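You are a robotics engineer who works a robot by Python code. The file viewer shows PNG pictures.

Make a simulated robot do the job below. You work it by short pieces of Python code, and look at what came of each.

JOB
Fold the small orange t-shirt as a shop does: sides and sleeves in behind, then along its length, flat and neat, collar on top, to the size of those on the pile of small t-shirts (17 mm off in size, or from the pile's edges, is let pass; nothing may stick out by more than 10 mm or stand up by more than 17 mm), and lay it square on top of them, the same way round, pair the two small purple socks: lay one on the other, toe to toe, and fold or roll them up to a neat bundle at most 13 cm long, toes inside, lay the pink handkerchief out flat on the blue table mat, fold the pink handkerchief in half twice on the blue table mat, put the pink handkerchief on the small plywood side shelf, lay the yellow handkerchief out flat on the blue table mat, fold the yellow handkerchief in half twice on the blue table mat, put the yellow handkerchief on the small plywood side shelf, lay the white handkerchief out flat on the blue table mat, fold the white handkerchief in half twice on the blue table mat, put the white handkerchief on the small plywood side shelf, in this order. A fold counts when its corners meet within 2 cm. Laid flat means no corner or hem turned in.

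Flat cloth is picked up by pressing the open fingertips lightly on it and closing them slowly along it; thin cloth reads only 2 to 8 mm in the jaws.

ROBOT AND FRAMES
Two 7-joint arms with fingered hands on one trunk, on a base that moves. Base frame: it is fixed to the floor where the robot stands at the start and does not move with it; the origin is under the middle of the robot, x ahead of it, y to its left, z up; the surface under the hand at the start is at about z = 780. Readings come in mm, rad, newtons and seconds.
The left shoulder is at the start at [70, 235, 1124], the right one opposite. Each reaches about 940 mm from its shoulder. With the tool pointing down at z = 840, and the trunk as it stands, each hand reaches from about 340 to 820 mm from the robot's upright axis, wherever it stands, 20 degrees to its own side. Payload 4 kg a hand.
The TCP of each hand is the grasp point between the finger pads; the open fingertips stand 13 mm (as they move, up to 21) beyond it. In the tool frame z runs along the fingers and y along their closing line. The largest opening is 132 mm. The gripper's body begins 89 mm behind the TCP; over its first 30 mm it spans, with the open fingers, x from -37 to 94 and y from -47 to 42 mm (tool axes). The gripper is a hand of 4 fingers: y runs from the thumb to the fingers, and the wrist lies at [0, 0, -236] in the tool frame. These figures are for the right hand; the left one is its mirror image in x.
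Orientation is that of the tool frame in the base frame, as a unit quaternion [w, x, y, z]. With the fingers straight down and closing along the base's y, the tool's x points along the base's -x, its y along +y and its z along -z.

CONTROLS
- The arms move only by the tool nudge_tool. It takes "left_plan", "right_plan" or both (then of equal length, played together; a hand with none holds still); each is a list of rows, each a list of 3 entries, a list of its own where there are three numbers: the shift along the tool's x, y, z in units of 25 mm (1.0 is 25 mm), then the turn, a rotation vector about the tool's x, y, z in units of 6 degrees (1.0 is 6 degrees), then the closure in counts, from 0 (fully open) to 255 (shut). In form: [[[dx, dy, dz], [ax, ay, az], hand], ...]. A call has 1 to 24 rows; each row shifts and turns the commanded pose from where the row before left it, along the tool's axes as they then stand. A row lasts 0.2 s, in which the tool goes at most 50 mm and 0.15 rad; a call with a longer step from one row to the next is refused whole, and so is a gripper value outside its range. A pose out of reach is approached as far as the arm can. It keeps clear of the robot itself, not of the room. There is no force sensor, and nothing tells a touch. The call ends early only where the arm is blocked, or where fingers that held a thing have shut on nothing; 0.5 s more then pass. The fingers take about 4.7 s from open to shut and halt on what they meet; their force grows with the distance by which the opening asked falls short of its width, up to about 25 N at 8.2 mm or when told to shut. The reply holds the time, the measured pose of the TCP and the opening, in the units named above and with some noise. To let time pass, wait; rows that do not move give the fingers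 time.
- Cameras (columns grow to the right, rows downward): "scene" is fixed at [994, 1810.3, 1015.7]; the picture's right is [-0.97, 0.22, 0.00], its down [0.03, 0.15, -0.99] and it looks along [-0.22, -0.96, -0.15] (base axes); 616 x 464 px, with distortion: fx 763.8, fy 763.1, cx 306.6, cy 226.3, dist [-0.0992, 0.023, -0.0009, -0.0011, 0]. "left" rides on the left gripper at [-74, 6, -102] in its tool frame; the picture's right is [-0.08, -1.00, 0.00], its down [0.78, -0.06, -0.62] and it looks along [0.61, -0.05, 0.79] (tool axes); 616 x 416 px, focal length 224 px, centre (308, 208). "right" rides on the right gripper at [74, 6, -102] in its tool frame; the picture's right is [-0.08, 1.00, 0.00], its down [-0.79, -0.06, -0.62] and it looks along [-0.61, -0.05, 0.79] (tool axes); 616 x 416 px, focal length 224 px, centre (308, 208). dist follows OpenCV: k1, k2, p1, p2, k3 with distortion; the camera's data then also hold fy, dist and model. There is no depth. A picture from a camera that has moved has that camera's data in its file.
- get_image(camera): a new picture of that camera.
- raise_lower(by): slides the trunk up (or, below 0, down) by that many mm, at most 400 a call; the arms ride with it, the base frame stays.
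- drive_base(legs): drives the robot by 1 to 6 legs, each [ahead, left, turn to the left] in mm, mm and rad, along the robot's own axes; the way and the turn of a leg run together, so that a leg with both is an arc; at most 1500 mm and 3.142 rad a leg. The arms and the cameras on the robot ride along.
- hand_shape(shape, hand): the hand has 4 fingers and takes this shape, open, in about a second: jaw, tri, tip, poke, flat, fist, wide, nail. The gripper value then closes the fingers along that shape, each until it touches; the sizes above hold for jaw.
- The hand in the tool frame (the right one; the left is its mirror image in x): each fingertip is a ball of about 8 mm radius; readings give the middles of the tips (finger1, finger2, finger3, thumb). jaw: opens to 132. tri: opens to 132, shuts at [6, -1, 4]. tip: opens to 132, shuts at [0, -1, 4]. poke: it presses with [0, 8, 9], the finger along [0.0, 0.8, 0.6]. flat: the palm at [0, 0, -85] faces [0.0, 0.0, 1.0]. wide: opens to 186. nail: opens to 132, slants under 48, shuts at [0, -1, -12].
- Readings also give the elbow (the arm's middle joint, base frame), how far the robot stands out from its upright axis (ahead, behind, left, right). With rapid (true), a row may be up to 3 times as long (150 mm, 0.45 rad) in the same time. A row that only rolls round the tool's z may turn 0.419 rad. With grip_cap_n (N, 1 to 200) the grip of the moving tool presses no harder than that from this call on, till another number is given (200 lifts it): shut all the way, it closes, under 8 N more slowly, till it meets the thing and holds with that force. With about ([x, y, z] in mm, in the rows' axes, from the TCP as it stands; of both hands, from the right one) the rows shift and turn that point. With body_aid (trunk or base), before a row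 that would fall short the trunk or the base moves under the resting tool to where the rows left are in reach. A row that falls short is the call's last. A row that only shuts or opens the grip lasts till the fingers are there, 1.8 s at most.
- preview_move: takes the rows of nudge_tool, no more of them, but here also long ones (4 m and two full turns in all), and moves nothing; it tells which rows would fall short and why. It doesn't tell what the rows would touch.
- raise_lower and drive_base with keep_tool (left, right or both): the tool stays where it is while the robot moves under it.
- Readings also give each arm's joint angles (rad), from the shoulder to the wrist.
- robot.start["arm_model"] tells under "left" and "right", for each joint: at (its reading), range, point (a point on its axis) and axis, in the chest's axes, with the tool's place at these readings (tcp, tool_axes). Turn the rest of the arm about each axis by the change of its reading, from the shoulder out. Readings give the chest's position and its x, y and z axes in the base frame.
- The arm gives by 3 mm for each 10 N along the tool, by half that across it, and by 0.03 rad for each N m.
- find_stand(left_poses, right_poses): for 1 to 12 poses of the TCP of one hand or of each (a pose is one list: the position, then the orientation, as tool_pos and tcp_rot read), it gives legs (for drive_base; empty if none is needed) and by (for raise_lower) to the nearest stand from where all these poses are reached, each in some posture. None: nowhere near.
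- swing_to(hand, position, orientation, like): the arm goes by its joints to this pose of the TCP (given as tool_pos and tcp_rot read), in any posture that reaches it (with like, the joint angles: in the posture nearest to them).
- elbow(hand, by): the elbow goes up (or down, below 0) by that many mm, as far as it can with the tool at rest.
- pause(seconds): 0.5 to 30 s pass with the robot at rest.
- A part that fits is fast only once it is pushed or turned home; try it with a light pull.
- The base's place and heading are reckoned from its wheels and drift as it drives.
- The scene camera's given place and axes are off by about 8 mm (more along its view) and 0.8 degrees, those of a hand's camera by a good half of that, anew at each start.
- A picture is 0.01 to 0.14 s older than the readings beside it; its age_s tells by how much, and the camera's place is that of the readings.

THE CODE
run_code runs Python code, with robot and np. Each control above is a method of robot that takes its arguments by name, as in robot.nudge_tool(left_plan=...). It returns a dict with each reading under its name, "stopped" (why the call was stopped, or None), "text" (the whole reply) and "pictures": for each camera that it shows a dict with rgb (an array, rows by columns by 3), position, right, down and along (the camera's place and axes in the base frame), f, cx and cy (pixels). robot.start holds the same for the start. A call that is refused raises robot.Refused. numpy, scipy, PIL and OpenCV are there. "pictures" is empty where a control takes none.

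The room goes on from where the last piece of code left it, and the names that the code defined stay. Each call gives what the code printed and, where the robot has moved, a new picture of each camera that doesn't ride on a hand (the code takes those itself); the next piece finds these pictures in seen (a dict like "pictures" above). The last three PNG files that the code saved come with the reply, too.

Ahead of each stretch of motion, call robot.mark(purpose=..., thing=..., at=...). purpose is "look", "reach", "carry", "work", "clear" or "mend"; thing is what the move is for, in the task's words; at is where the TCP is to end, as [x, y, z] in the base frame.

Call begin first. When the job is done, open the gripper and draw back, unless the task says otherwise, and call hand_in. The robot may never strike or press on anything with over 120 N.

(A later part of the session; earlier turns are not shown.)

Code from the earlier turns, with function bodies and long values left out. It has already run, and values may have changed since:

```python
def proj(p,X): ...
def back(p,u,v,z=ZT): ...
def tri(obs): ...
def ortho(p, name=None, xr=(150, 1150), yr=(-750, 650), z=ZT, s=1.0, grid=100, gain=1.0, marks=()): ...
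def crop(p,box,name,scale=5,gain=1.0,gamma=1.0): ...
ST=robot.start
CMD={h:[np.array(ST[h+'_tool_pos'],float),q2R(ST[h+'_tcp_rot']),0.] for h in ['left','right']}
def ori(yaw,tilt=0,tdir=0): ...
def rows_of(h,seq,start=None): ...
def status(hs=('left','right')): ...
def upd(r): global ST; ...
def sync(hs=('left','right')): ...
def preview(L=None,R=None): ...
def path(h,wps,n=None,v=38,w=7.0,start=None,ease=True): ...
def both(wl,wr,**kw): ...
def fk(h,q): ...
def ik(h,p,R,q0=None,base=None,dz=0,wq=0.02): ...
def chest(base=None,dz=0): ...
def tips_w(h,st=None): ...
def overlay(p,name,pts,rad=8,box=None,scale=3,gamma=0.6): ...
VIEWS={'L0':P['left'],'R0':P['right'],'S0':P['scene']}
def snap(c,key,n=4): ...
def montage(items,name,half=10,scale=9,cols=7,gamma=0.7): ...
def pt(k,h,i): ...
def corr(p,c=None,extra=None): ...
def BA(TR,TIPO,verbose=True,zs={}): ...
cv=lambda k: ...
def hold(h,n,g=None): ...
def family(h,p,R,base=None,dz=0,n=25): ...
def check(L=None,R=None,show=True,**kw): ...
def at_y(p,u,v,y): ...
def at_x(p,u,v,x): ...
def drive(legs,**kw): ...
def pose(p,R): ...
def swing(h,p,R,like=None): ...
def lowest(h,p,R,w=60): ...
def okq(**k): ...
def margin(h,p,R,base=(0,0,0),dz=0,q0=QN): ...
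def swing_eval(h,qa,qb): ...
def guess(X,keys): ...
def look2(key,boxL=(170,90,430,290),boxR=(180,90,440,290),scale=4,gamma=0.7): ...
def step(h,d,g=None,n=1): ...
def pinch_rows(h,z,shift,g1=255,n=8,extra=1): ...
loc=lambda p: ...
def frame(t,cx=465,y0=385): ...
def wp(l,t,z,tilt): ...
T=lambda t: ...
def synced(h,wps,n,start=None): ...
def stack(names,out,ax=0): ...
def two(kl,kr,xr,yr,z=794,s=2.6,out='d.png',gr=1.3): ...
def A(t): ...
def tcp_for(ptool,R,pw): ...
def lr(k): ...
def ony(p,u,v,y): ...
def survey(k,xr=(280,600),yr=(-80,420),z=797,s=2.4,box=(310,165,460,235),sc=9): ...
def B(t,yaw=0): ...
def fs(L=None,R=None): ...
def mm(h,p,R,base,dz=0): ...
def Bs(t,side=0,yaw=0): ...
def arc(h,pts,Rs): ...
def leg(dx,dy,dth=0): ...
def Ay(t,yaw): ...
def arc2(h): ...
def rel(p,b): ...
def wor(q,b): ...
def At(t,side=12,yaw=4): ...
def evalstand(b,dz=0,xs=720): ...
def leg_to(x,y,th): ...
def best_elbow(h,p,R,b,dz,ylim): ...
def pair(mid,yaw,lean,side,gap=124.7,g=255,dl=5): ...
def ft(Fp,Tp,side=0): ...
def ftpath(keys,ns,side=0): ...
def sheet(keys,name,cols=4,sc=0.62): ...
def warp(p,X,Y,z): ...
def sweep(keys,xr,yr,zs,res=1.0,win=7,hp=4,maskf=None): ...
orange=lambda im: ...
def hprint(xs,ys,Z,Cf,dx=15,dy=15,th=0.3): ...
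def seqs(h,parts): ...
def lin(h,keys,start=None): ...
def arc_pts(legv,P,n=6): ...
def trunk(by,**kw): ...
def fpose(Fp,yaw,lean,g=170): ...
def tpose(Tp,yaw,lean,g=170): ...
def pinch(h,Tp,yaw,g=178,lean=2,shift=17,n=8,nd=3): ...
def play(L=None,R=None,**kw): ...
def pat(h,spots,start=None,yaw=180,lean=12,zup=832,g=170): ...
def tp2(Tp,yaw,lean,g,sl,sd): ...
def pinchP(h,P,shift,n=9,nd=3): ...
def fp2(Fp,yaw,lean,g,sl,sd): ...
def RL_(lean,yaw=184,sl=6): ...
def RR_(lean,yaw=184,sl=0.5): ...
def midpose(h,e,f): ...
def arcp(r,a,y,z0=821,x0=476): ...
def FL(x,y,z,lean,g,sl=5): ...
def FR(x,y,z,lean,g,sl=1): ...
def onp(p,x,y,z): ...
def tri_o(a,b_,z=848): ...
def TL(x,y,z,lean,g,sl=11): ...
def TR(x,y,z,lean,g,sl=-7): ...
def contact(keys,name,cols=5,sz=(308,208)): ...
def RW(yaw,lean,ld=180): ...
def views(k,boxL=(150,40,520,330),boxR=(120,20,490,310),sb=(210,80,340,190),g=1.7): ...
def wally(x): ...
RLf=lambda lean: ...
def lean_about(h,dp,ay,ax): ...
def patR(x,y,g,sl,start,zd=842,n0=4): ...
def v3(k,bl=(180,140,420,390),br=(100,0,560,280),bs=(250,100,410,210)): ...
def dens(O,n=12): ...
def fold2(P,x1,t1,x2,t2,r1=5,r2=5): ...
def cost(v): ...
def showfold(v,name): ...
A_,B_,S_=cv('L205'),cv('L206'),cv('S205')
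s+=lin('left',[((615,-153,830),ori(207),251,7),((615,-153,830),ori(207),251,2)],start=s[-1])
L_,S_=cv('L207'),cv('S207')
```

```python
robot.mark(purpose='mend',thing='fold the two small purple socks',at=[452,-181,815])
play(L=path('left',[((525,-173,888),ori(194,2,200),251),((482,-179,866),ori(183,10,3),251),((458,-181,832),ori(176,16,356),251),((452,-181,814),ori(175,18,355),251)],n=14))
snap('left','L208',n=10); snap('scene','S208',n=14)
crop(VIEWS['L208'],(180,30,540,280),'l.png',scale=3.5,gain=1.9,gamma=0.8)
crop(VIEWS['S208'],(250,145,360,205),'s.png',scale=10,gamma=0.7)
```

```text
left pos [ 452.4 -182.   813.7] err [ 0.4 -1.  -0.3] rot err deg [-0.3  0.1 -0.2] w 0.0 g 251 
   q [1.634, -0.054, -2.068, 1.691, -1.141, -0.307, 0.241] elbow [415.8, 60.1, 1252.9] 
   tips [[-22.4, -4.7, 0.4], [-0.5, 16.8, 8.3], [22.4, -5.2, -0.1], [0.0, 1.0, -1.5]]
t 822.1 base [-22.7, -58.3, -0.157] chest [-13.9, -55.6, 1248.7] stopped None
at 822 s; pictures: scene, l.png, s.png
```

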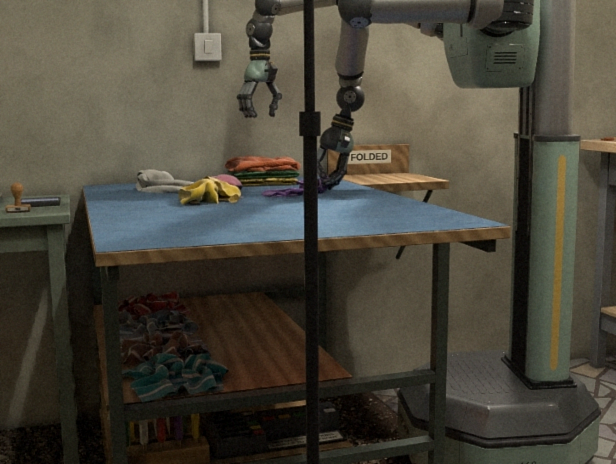

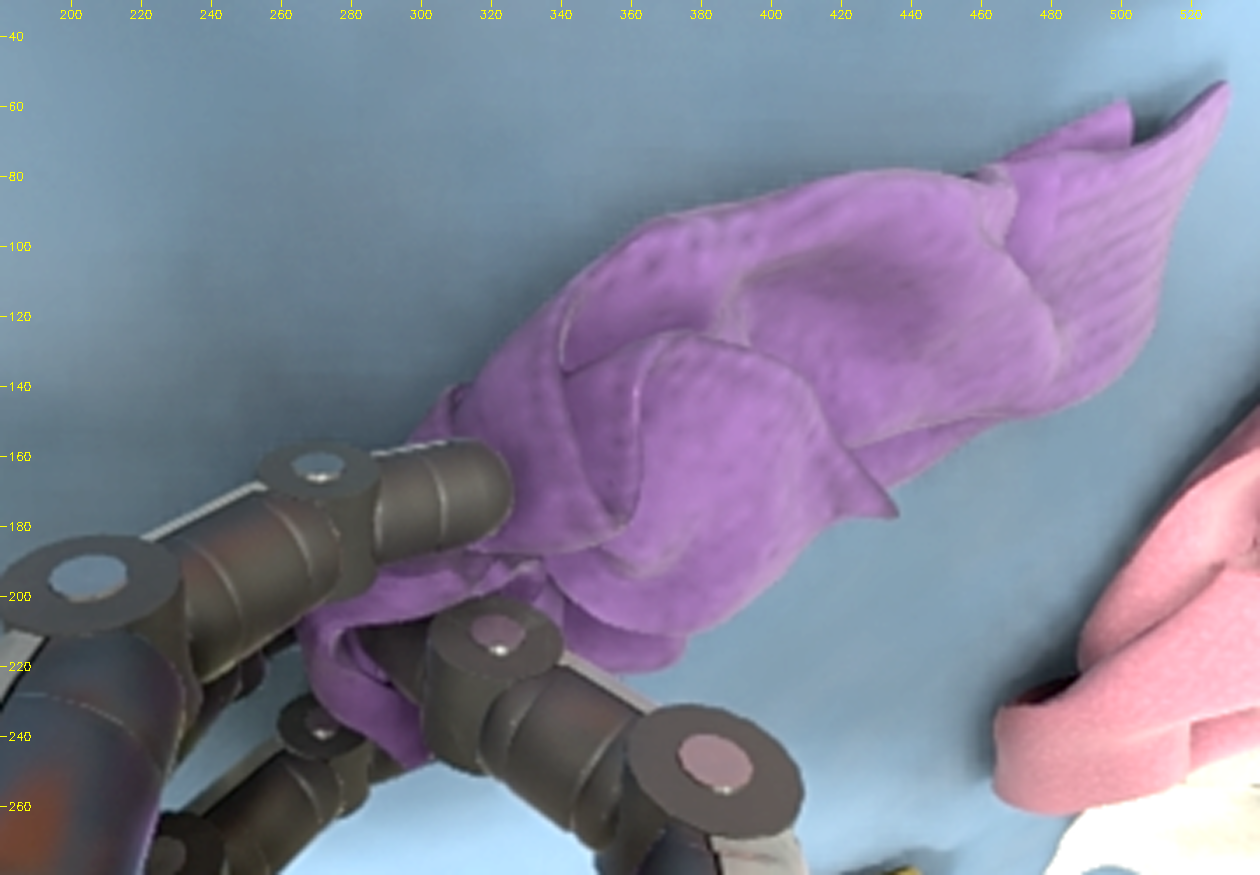

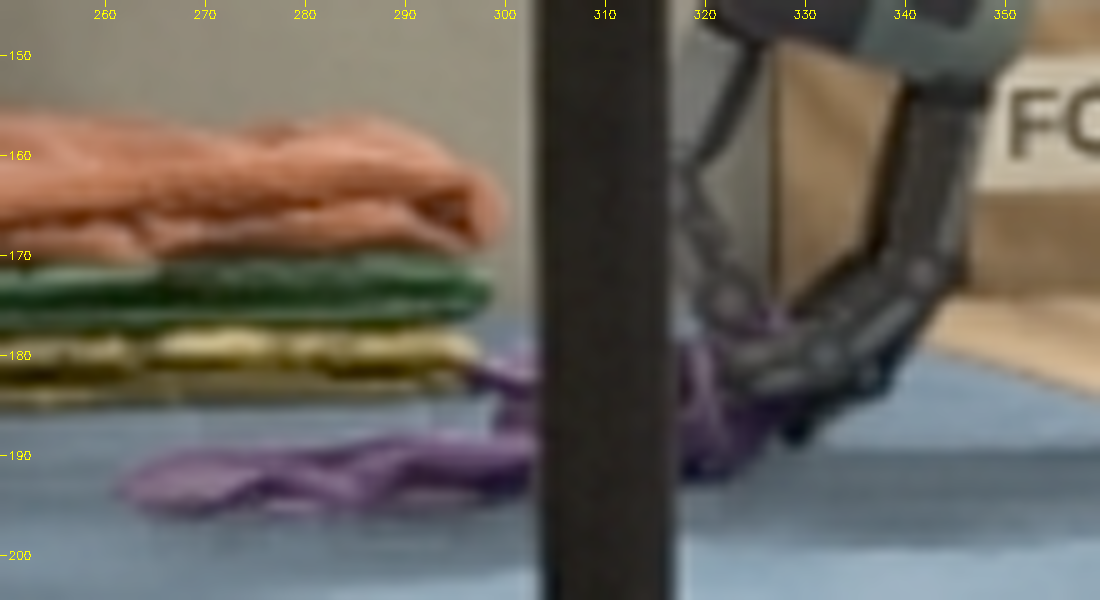

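```python
robot.mark(purpose='clear',thing='folded end of the two small purple socks',at=[480,-130,920])
u=np.array([np.cos(np.radians(175)),np.sin(np.radians(175)),0]); P=np.array([446,-181,809.])
s=lin('left',[(P,ori(175,12,355),251,2),(P+u*6+[0,0,0],ori(175,8,355),220,4),(P+u*19+[0,0,3],ori(175,4,355),175,5)])
s+=path('left',[(P+u*19+[0,0,42],ori(176),175),((490,-135,925),ori(186),130)],n=7,start=s[-1])
play(L=s)
snap('left','L209',n=10); snap('scene','S209',n=14)
crop(VIEWS['L209'],(200,70,460,250),'l.png',scale=5,gain=1.8,gamma=0.8)
ortho(cv('L209'),'a.png',z=803,xr=(380,660),yr=(-280,-80),s=4,grid=20,gain=1.6)
crop(VIEWS['S209'],(250,160,360,205),'s.png',scale=10,gamma=0.7)
```

```text
left pos [ 490.8 -136.2  924.8] err [ 0.8 -1.2 -0.2] rot err deg [-0.2  0.1 -0.1] w 63.3 g 130 
   q [1.845, 0.143, -1.963, 1.613, -1.206, 0.248, 0.157] elbow [419.0, 127.0, 1327.9] 
   tips [[-22.9, 40.5, 5.2], [-0.4, 40.1, 6.3], [23.1, 40.2, 6.1], [-1.0, -41.5, 4.2]]
t 826.2 base [-22.7, -58.3, -0.157] chest [-13.6, -55.5, 1247.4] stopped None
at 826 s; pictures: scene, l.png, a.png, s.png
```

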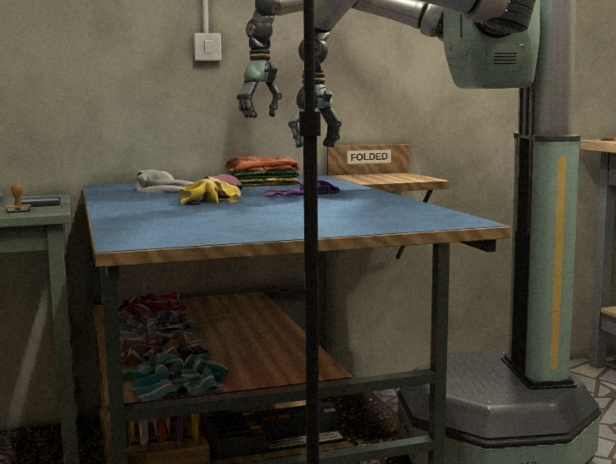

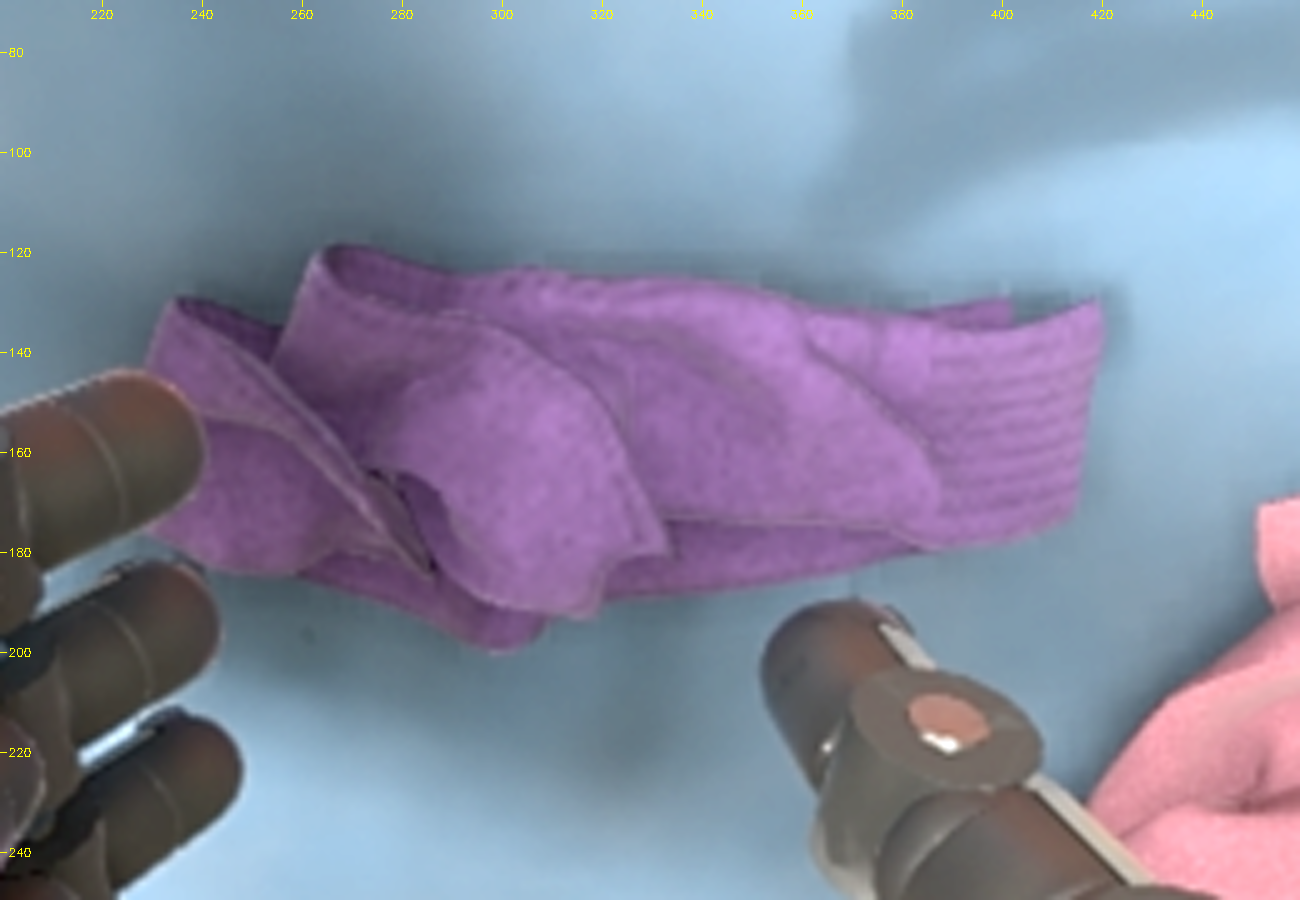

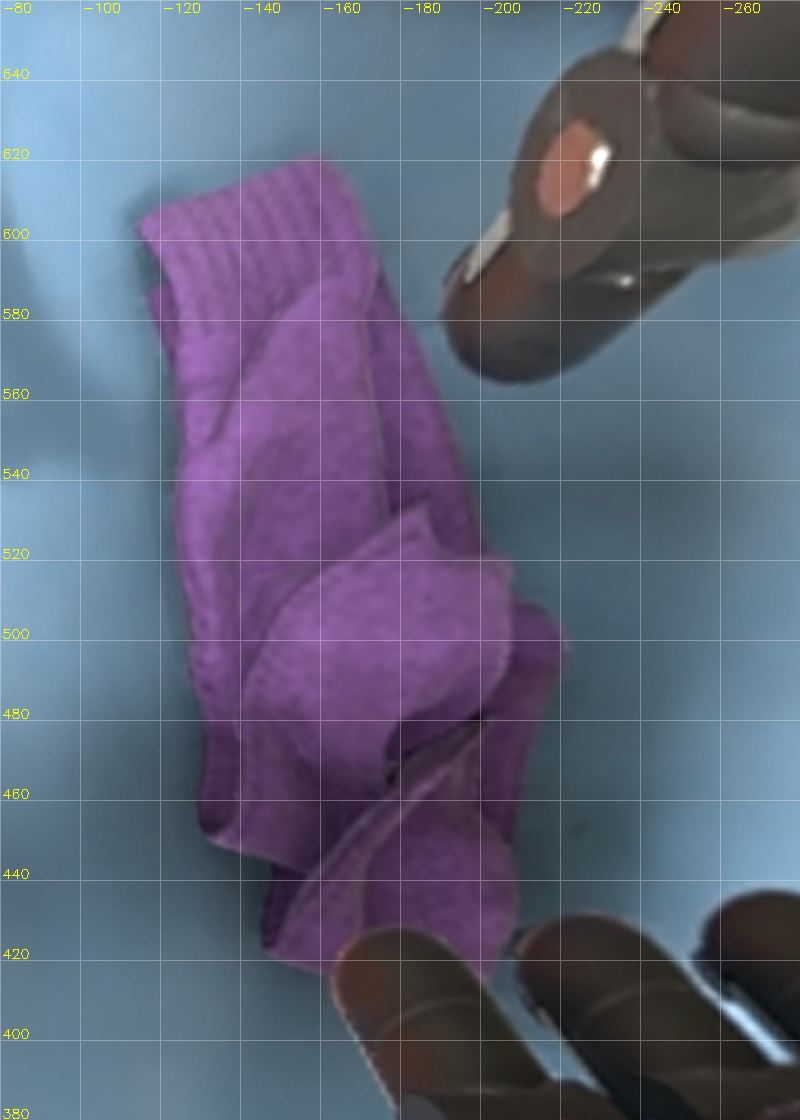

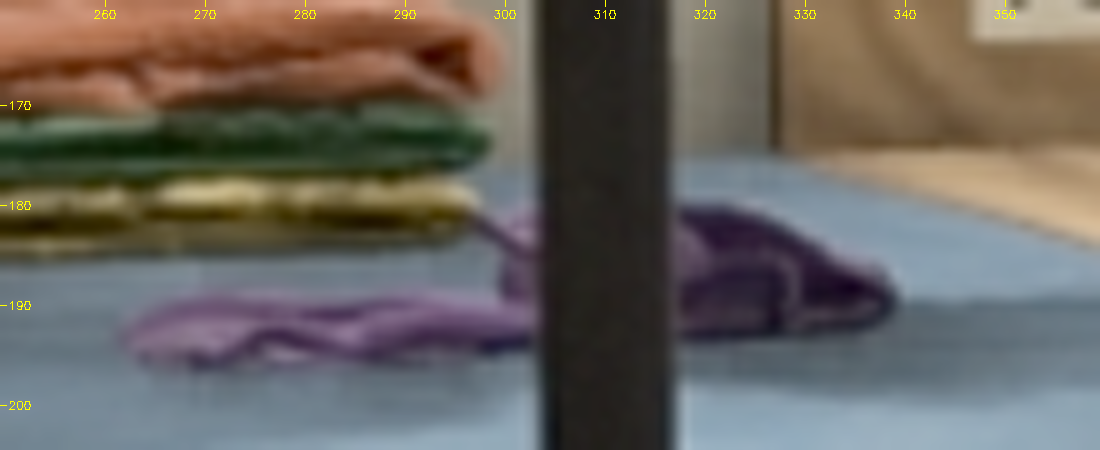

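```python
b=ST['robot x, y, heading']
print([mm('right',np.array(p,float),R,b) for p,R in [((540,-168,870),ori(14,5,10)),((480,-178,840),ori(8,15,8)),((470,-178,830),ori(8,8,8)),((470,-178,830),ori(15,15,15))]])
robot.mark(purpose='reach',thing='cuffs of the two small purple socks',at=[600,-153,798])
Pa=fpose((635,-142,790),20,6,153)
wl=[((480,10,950),ori(184,10,274),100)]
wr=[((605,-220,900),ori(20),153),(Pa[0]+[0,0,40],Pa[1],153),(Pa[0]+[0,0,14],Pa[1],153)]
l=path('left',wl,n=6); r=path('right',wr,n=11)
play(L=l,R=r)
snap('left','L210',n=8); snap('right','R210',n=8); snap('scene','S210',n=10)
crop(VIEWS['R210'],(100,40,480,280),'r.png',scale=3.4,gain=2.0,gamma=0.8)
t=tips_w('right'); print(t)
ortho(cv('R210'),'a.png',z=792,xr=(500,680),yr=(-240,-70),s=5,grid=20,gain=2,marks=[x[:2] for x in t])
```

```text
[0.35, 0.26, 0.27, 0.35]
left pos [480.8   9.1 950. ] err [ 0.8 -0.9  0. ] rot err deg [0.1 0.  0.2] w 79.4 g 100 
   q [1.93, 0.705, -1.988, 2.04, -1.119, 0.157, -0.005] elbow [381.1, 318.1, 1333.9] 
   tips [[-23.4, 47.8, 4.1], [0.0, 47.0, 6.0], [23.0, 48.2, 6.0], [-0.8, -49.1, 4.2]]
right pos [ 600.4 -154.1  812.1] err [-2.7 -0.5 -0.5] rot err deg [-0.2  0.7 -0. ] w 52.5 g 153 
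   q [1.422, -0.41, -2.484, 0.258, -1.25, 0.796, 1.883] elbow [331.1, -199.1, 1175.9] 
   tips [[22.7, 34.6, 5.6], [-0.2, 33.8, 5.2], [-22.8, 34.2, 5.2], [-0.8, -35.9, 2.4]]
t 829.0 base [-22.7, -58.3, -0.157] chest [-13.2, -53.4, 1248.4] stopped None
[[ 624.3 -121.2  802.5]
 [ 631.4 -143.   803. ]
 [ 639.5 -164.1  802.9]
 [ 566.9 -167.1  813.9]]
at 829 s; pictures: scene, r.png, a.png
```

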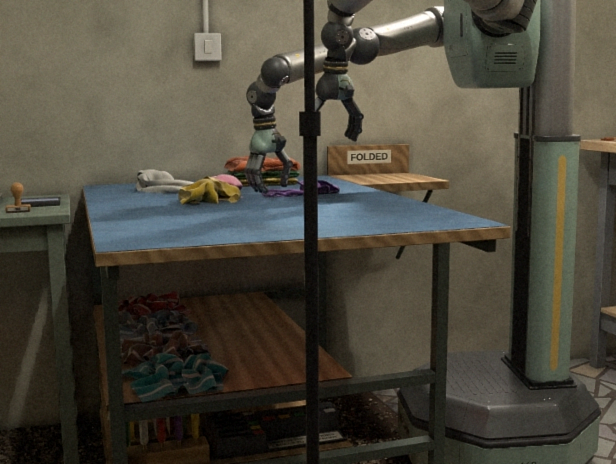

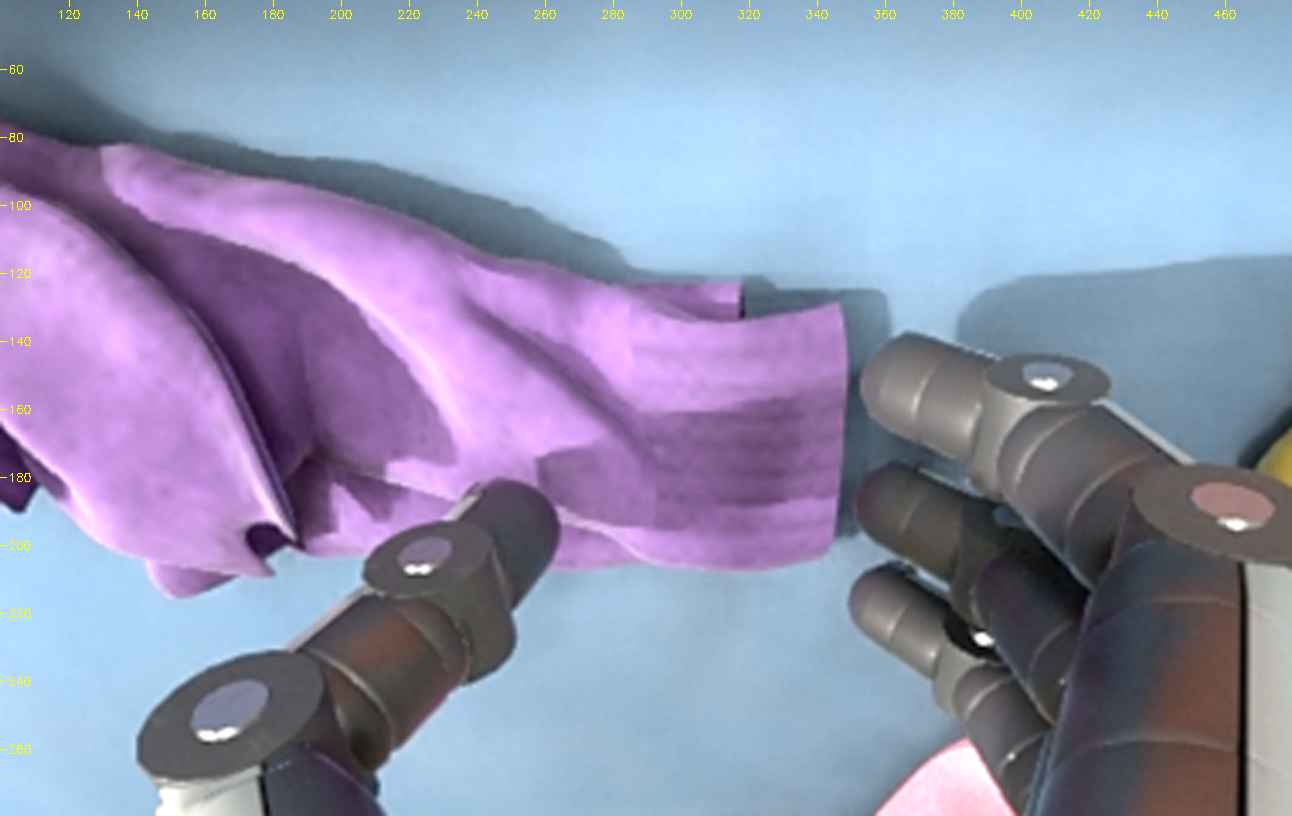

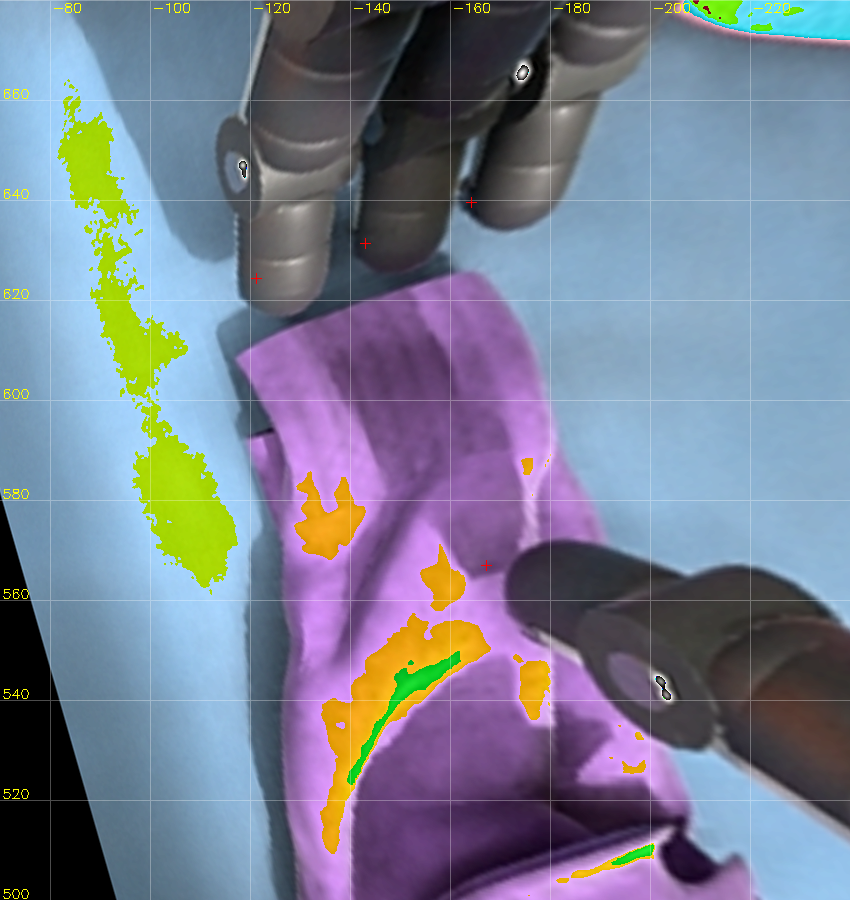

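```python
robot.mark(purpose='reach',thing='cuffs of the two small purple socks',at=[574,-159,797])
Pa=fpose((634,-139,790),20,4.5,148); Pb=fpose((582,-157,790),20,10,255)
s=path('right',[Pa],n=3); s+=lin('right',[Pb+(12,),Pb+(2,)],start=s[-1])
print(check(R=s))
play(R=s)
print(tips_w('right'))
robot.mark(purpose='work',thing='fold the two small purple socks',at=[560,-163,850])
play(R=lin('right',[((560,-163,850),ori(18,2,200),255,4)]))
snap('left','L211',n=8); snap('right','R211',n=8); snap('scene','S211',n=10)
crop(VIEWS['R211'],(100,40,480,280),'r.png',scale=3.2,gain=1.8,gamma=0.8)
crop(VIEWS['L211'],(220,160,420,300),'l.png',scale=6,gain=1.8,gamma=0.8)
crop(VIEWS['S211'],(250,145,360,205),'s.png',scale=10,gamma=0.7)
```

```text
every row is in reach
True
right pos [ 576.2 -159.4  798.6] err [1.1 0.1 2.2] rot err deg [-0.2  0.3  0.2] w 6.3 g 255.0 
   q [1.517, -0.316, -2.45, 0.578, -1.143, 0.744, 2.066] elbow [344.1, -231.1, 1205.1] 
   tips [[22.1, 4.2, 1.9], [0.2, 15.4, 5.3], [-23.5, -0.4, 0.3], [0.8, -0.7, -2.1]]
t 832.9 base [-22.7, -58.3, -0.157] chest [-13.5, -53.4, 1248.3] stopped None
[[ 572.1 -137.4  796. ]
 [ 589.5 -154.3  790.6]
 [ 583.9 -181.6  798.4]
 [ 575.6 -158.8  800.8]]
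right pos [ 560.5 -162.3  850.2] err [0.5 0.7 0.2] rot err deg [ 0.2 -0.1  0.1] w 0.3 g 255.0 
   q [1.672, 0.014, -2.07, 1.161, -1.162, 0.302, 2.271] elbow [353.0, -338.0, 1267.0] 
   tips [[22.7, 1.0, 1.6], [0.2, 17.3, 7.1], [-24.2, -3.0, -0.2], [0.4, 0.2, -1.1]]
t 834.2 base [-22.7, -58.3, -0.157] chest [-13.5, -53.8, 1248.3] stopped None
at 834 s; pictures: scene, r.png, l.png, s.png
```

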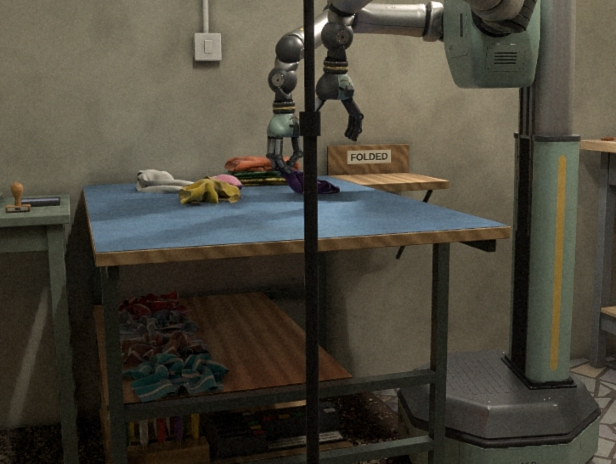

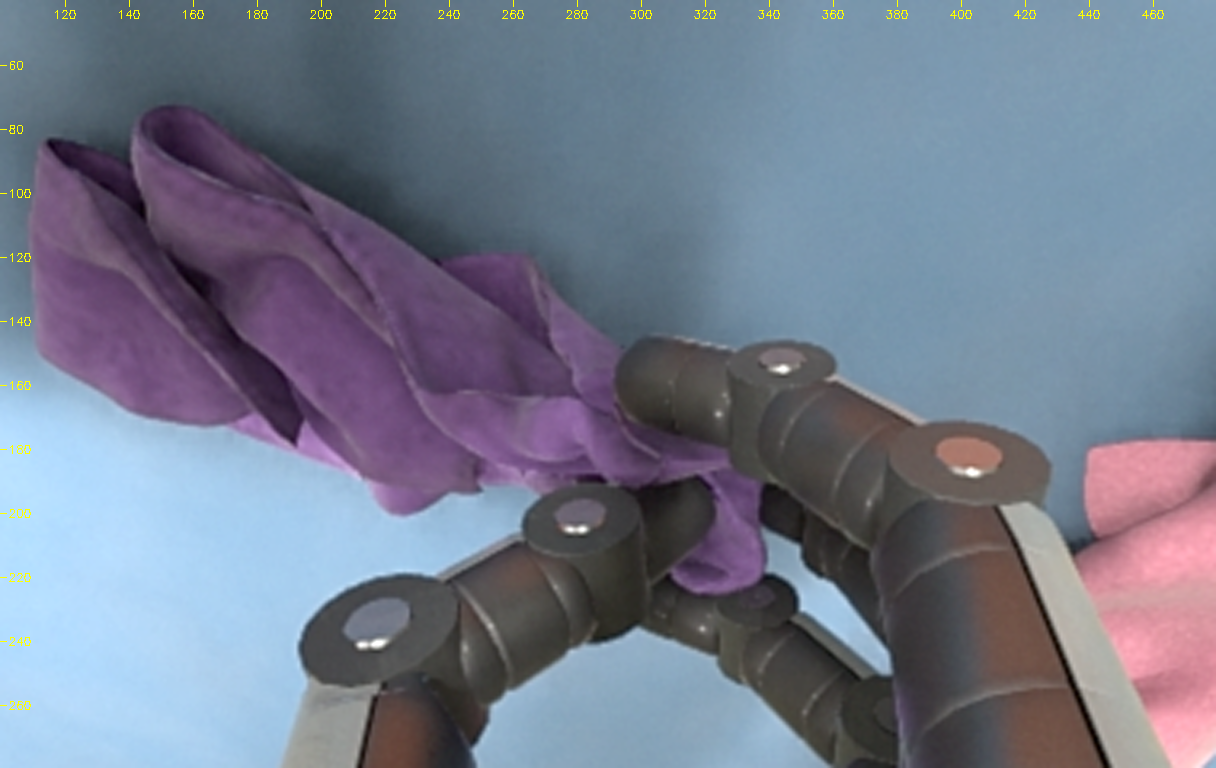

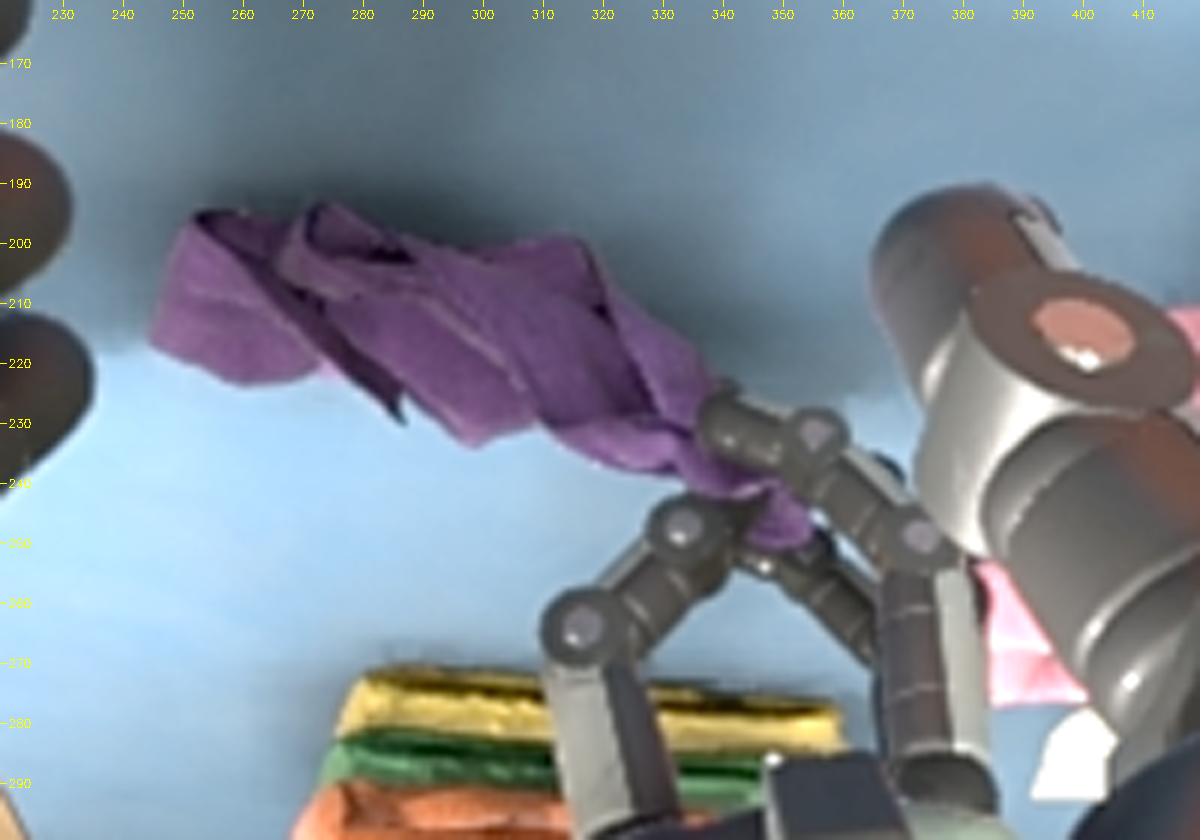

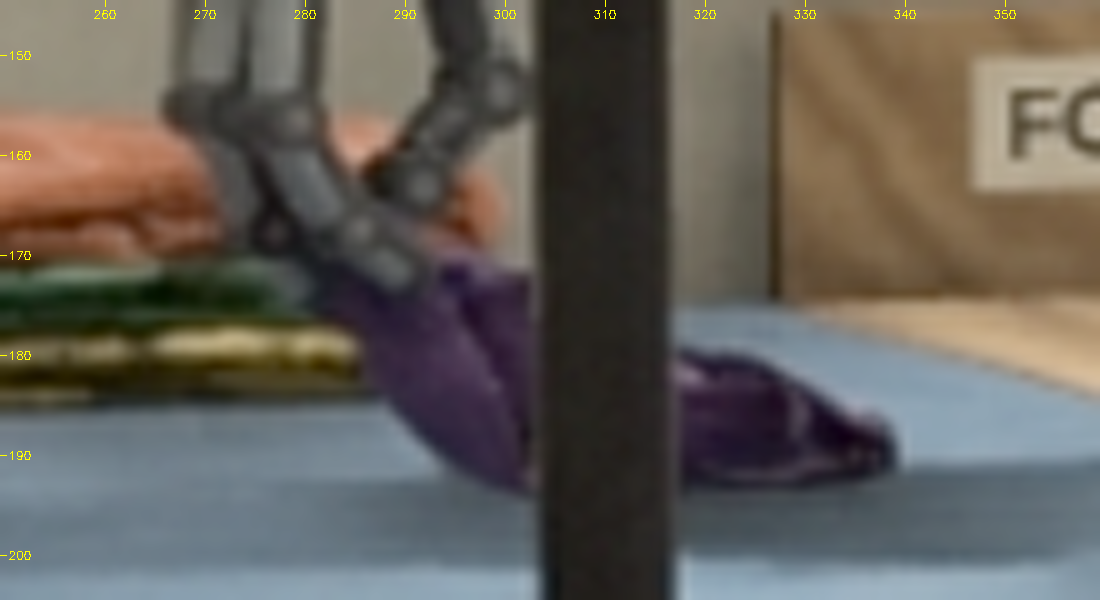

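```python
robot.mark(purpose='work',thing='fold the two small purple socks',at=[474,-179,850])
play(R=path('right',[((535,-168,872),ori(16,8,16),255),((500,-175,870),ori(13,17,13),255),((474,-179,850),ori(11,20,11),255)],n=10))
snap('left','L212',n=8); snap('right','R212',n=8); snap('scene','S212',n=10)
crop(VIEWS['R212'],(140,40,480,280),'r.png',scale=3.4,gain=1.8,gamma=0.8)
crop(VIEWS['L212'],(220,160,380,280),'l.png',scale=7,gain=1.8,gamma=0.8)
crop(VIEWS['S212'],(270,145,370,205),'s.png',scale=10,gamma=0.7)
```

```text
right pos [ 474.1 -179.4  849.9] err [ 0.1 -0.4 -0.1] rot err deg [-0.   0.1 -0. ] w 0.0 g 255 
   q [1.66, 0.386, -2.005, 1.962, -1.023, -0.4, 2.723] elbow [316.9, -461.1, 1262.0] 
   tips [[22.9, -4.0, -0.1], [0.8, 17.6, 7.8], [-23.7, -5.8, -1.2], [0.6, 2.8, -2.3]]
t 837.1 base [-22.7, -58.3, -0.157] chest [-13.6, -54.3, 1248.5] stopped None
at 837 s; pictures: scene, r.png, l.png, s.png
```

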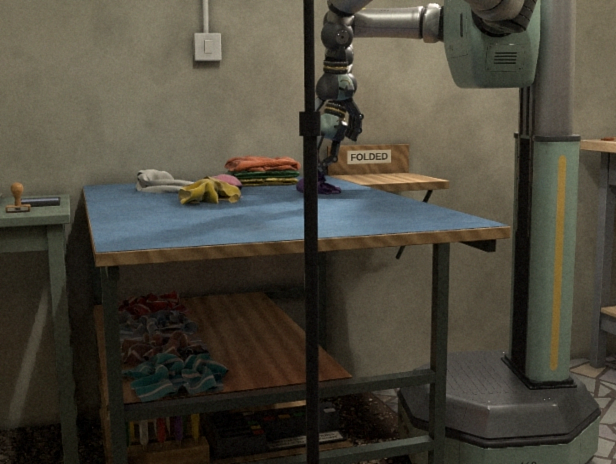

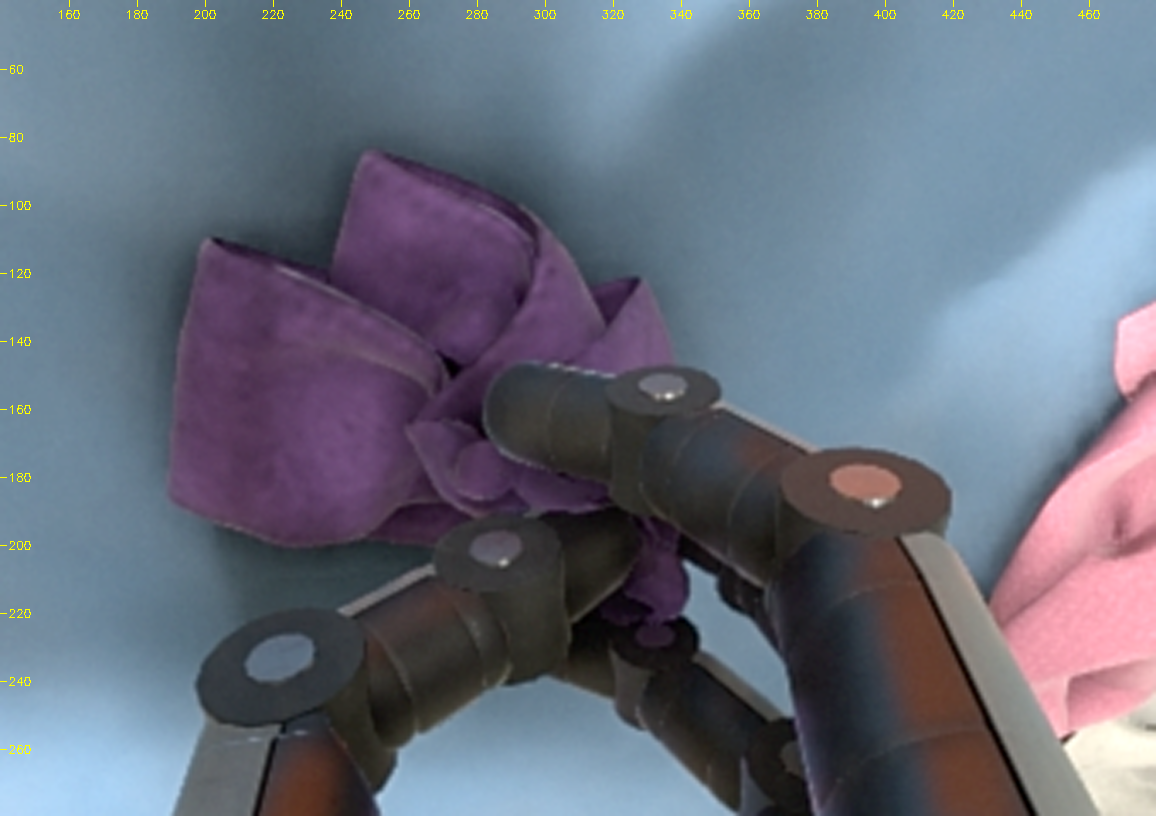

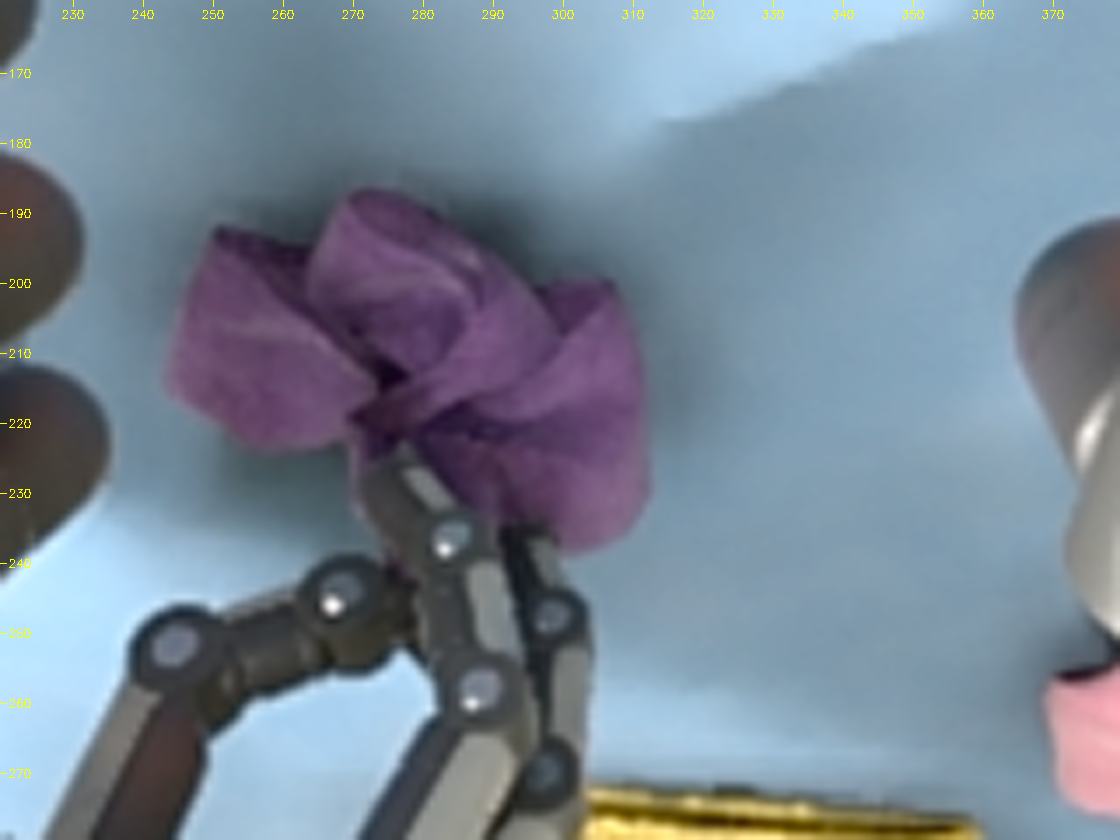

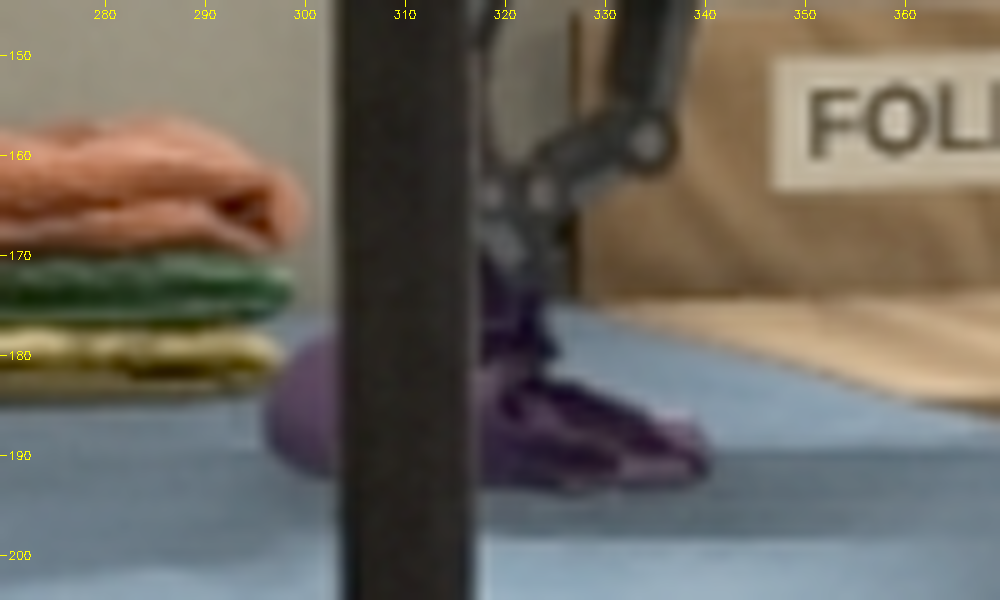

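```python
robot.mark(purpose='work',thing='fold the two small purple socks',at=[452,-173,828])
play(R=path('right',[((458,-175,840),ori(9,16,9),255),((452,-173,828),ori(8,10,8),255)],n=5))
snap('left','L213',n=8); snap('right','R213',n=8); snap('scene','S213',n=10)
crop(VIEWS['R213'],(140,40,480,280),'r.png',scale=3.4,gain=1.8,gamma=0.8)
crop(VIEWS['L213'],(220,160,380,280),'l.png',scale=7,gain=1.8,gamma=0.8)
crop(VIEWS['S213'],(270,145,370,205),'s.png',scale=10,gamma=0.7)
```

```text
right pos [ 453.  -173.5  828.2] err [ 1.  -0.5  0.2] rot err deg [-0.1 -0.1  0.2] w 0.0 g 255 
   q [1.62, 0.316, -1.984, 1.859, -1.107, -0.241, 2.777] elbow [328.0, -438.0, 1249.9] 
   tips [[23.4, -5.8, 0.6], [0.8, 17.6, 7.8], [-23.7, -5.8, -1.2], [0.6, 2.8, -2.3]]
t 838.6 base [-22.7, -58.3, -0.157] chest [-13.6, -54.1, 1248.5] stopped None
at 839 s; pictures: scene, r.png, l.png, s.png
```

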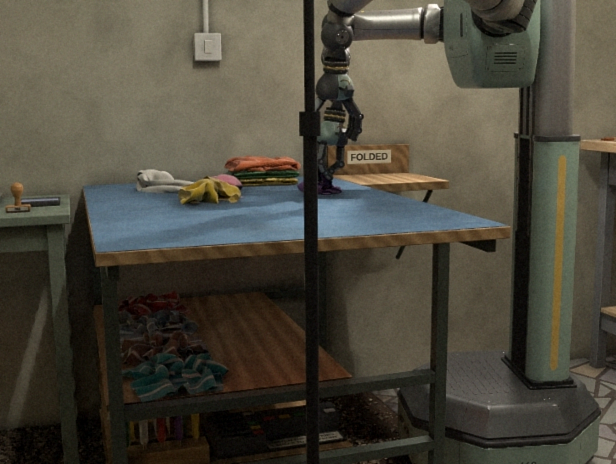

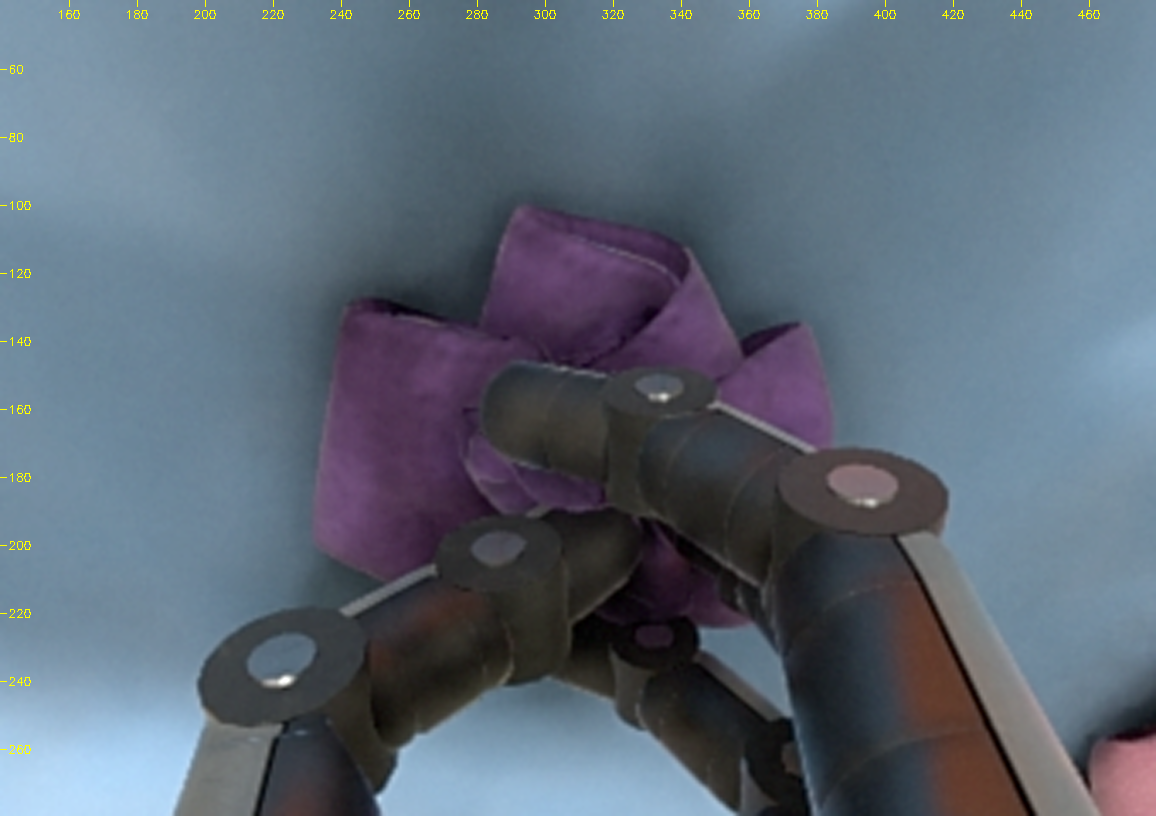

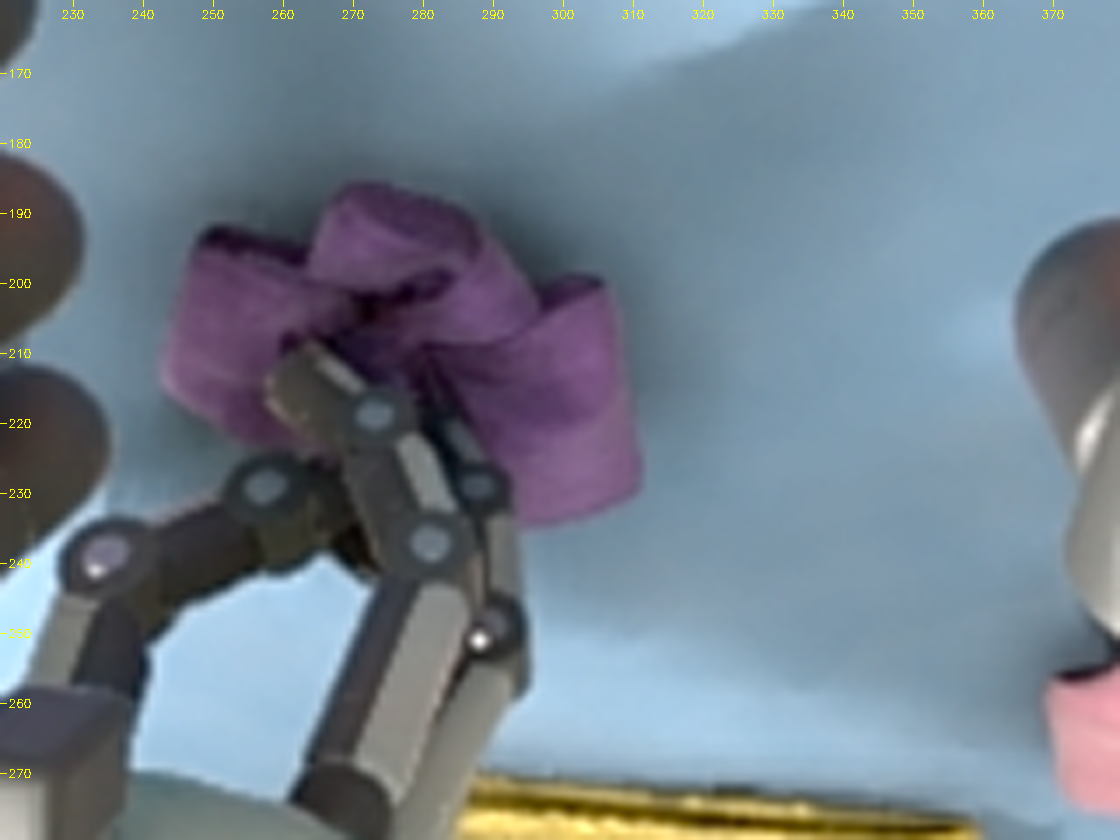

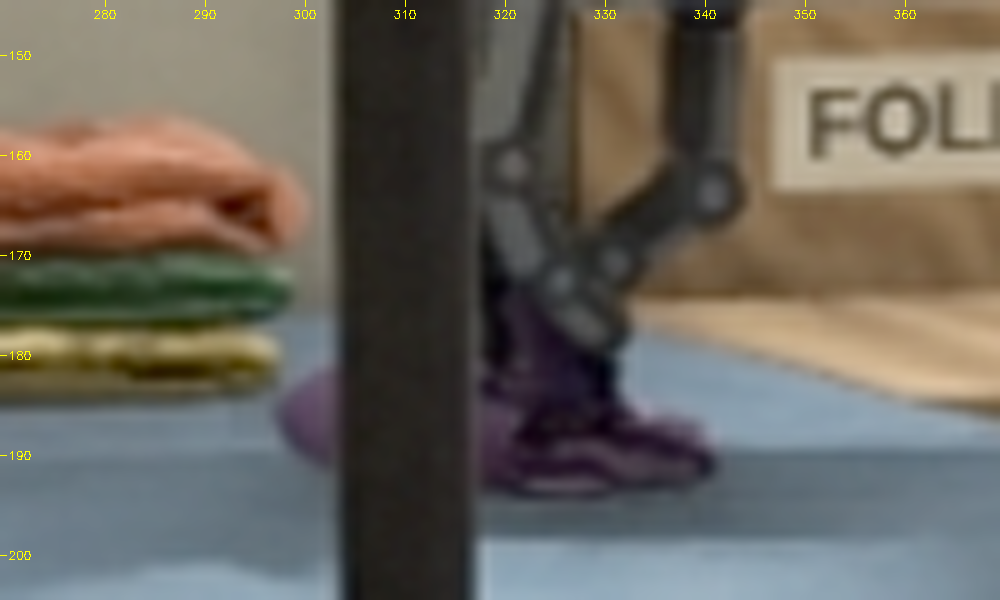

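```python
robot.mark(purpose='clear',thing='bundle of the two small purple socks',at=[460,-190,920])
u=-np.array([np.cos(np.radians(8)),np.sin(np.radians(8)),0]); P=CMD['right'][0].copy()
s=lin('right',[(P+u*6+[0,0,-2],ori(9,6,8),220,4),(P+u*19+[0,0,0],ori(12,0,8),175,5)])
s+=path('right',[(P+u*19+[0,0,42],ori(18),175),((465,-195,920),ori(45),90)],n=8,start=s[-1])
play(R=s)
snap('left','L214',n=10); snap('right','R214',n=10); snap('scene','S214',n=12)
crop(VIEWS['L214'],(220,160,360,260),'l.png',scale=8,gain=1.8,gamma=0.8)
ortho(cv('R214'),'a.png',z=805,xr=(380,580),yr=(-270,-70),s=5,grid=20,gain=1.9)
crop(VIEWS['S214'],(280,160,360,205),'s.png',scale=12,gamma=0.7)
```

```text
right pos [ 465.5 -195.6  920.6] err [ 0.5 -0.6  0.6] rot err deg [-0.2  0.2  0.1] w 83.6 g 90 
   q [1.848, 0.311, -1.972, 1.775, -1.206, 0.19, 2.07] elbow [319.0, -434.9, 1326.0] 
   tips [[22.4, 49.8, 5.8], [-0.7, 50.5, 5.4], [-22.6, 50.5, 5.0], [-0.5, -51.5, 4.1]]
t 842.4 base [-22.7, -58.3, -0.157] chest [-13.8, -54.1, 1247.1] stopped None
at 842 s; pictures: scene, l.png, a.png, s.png
```

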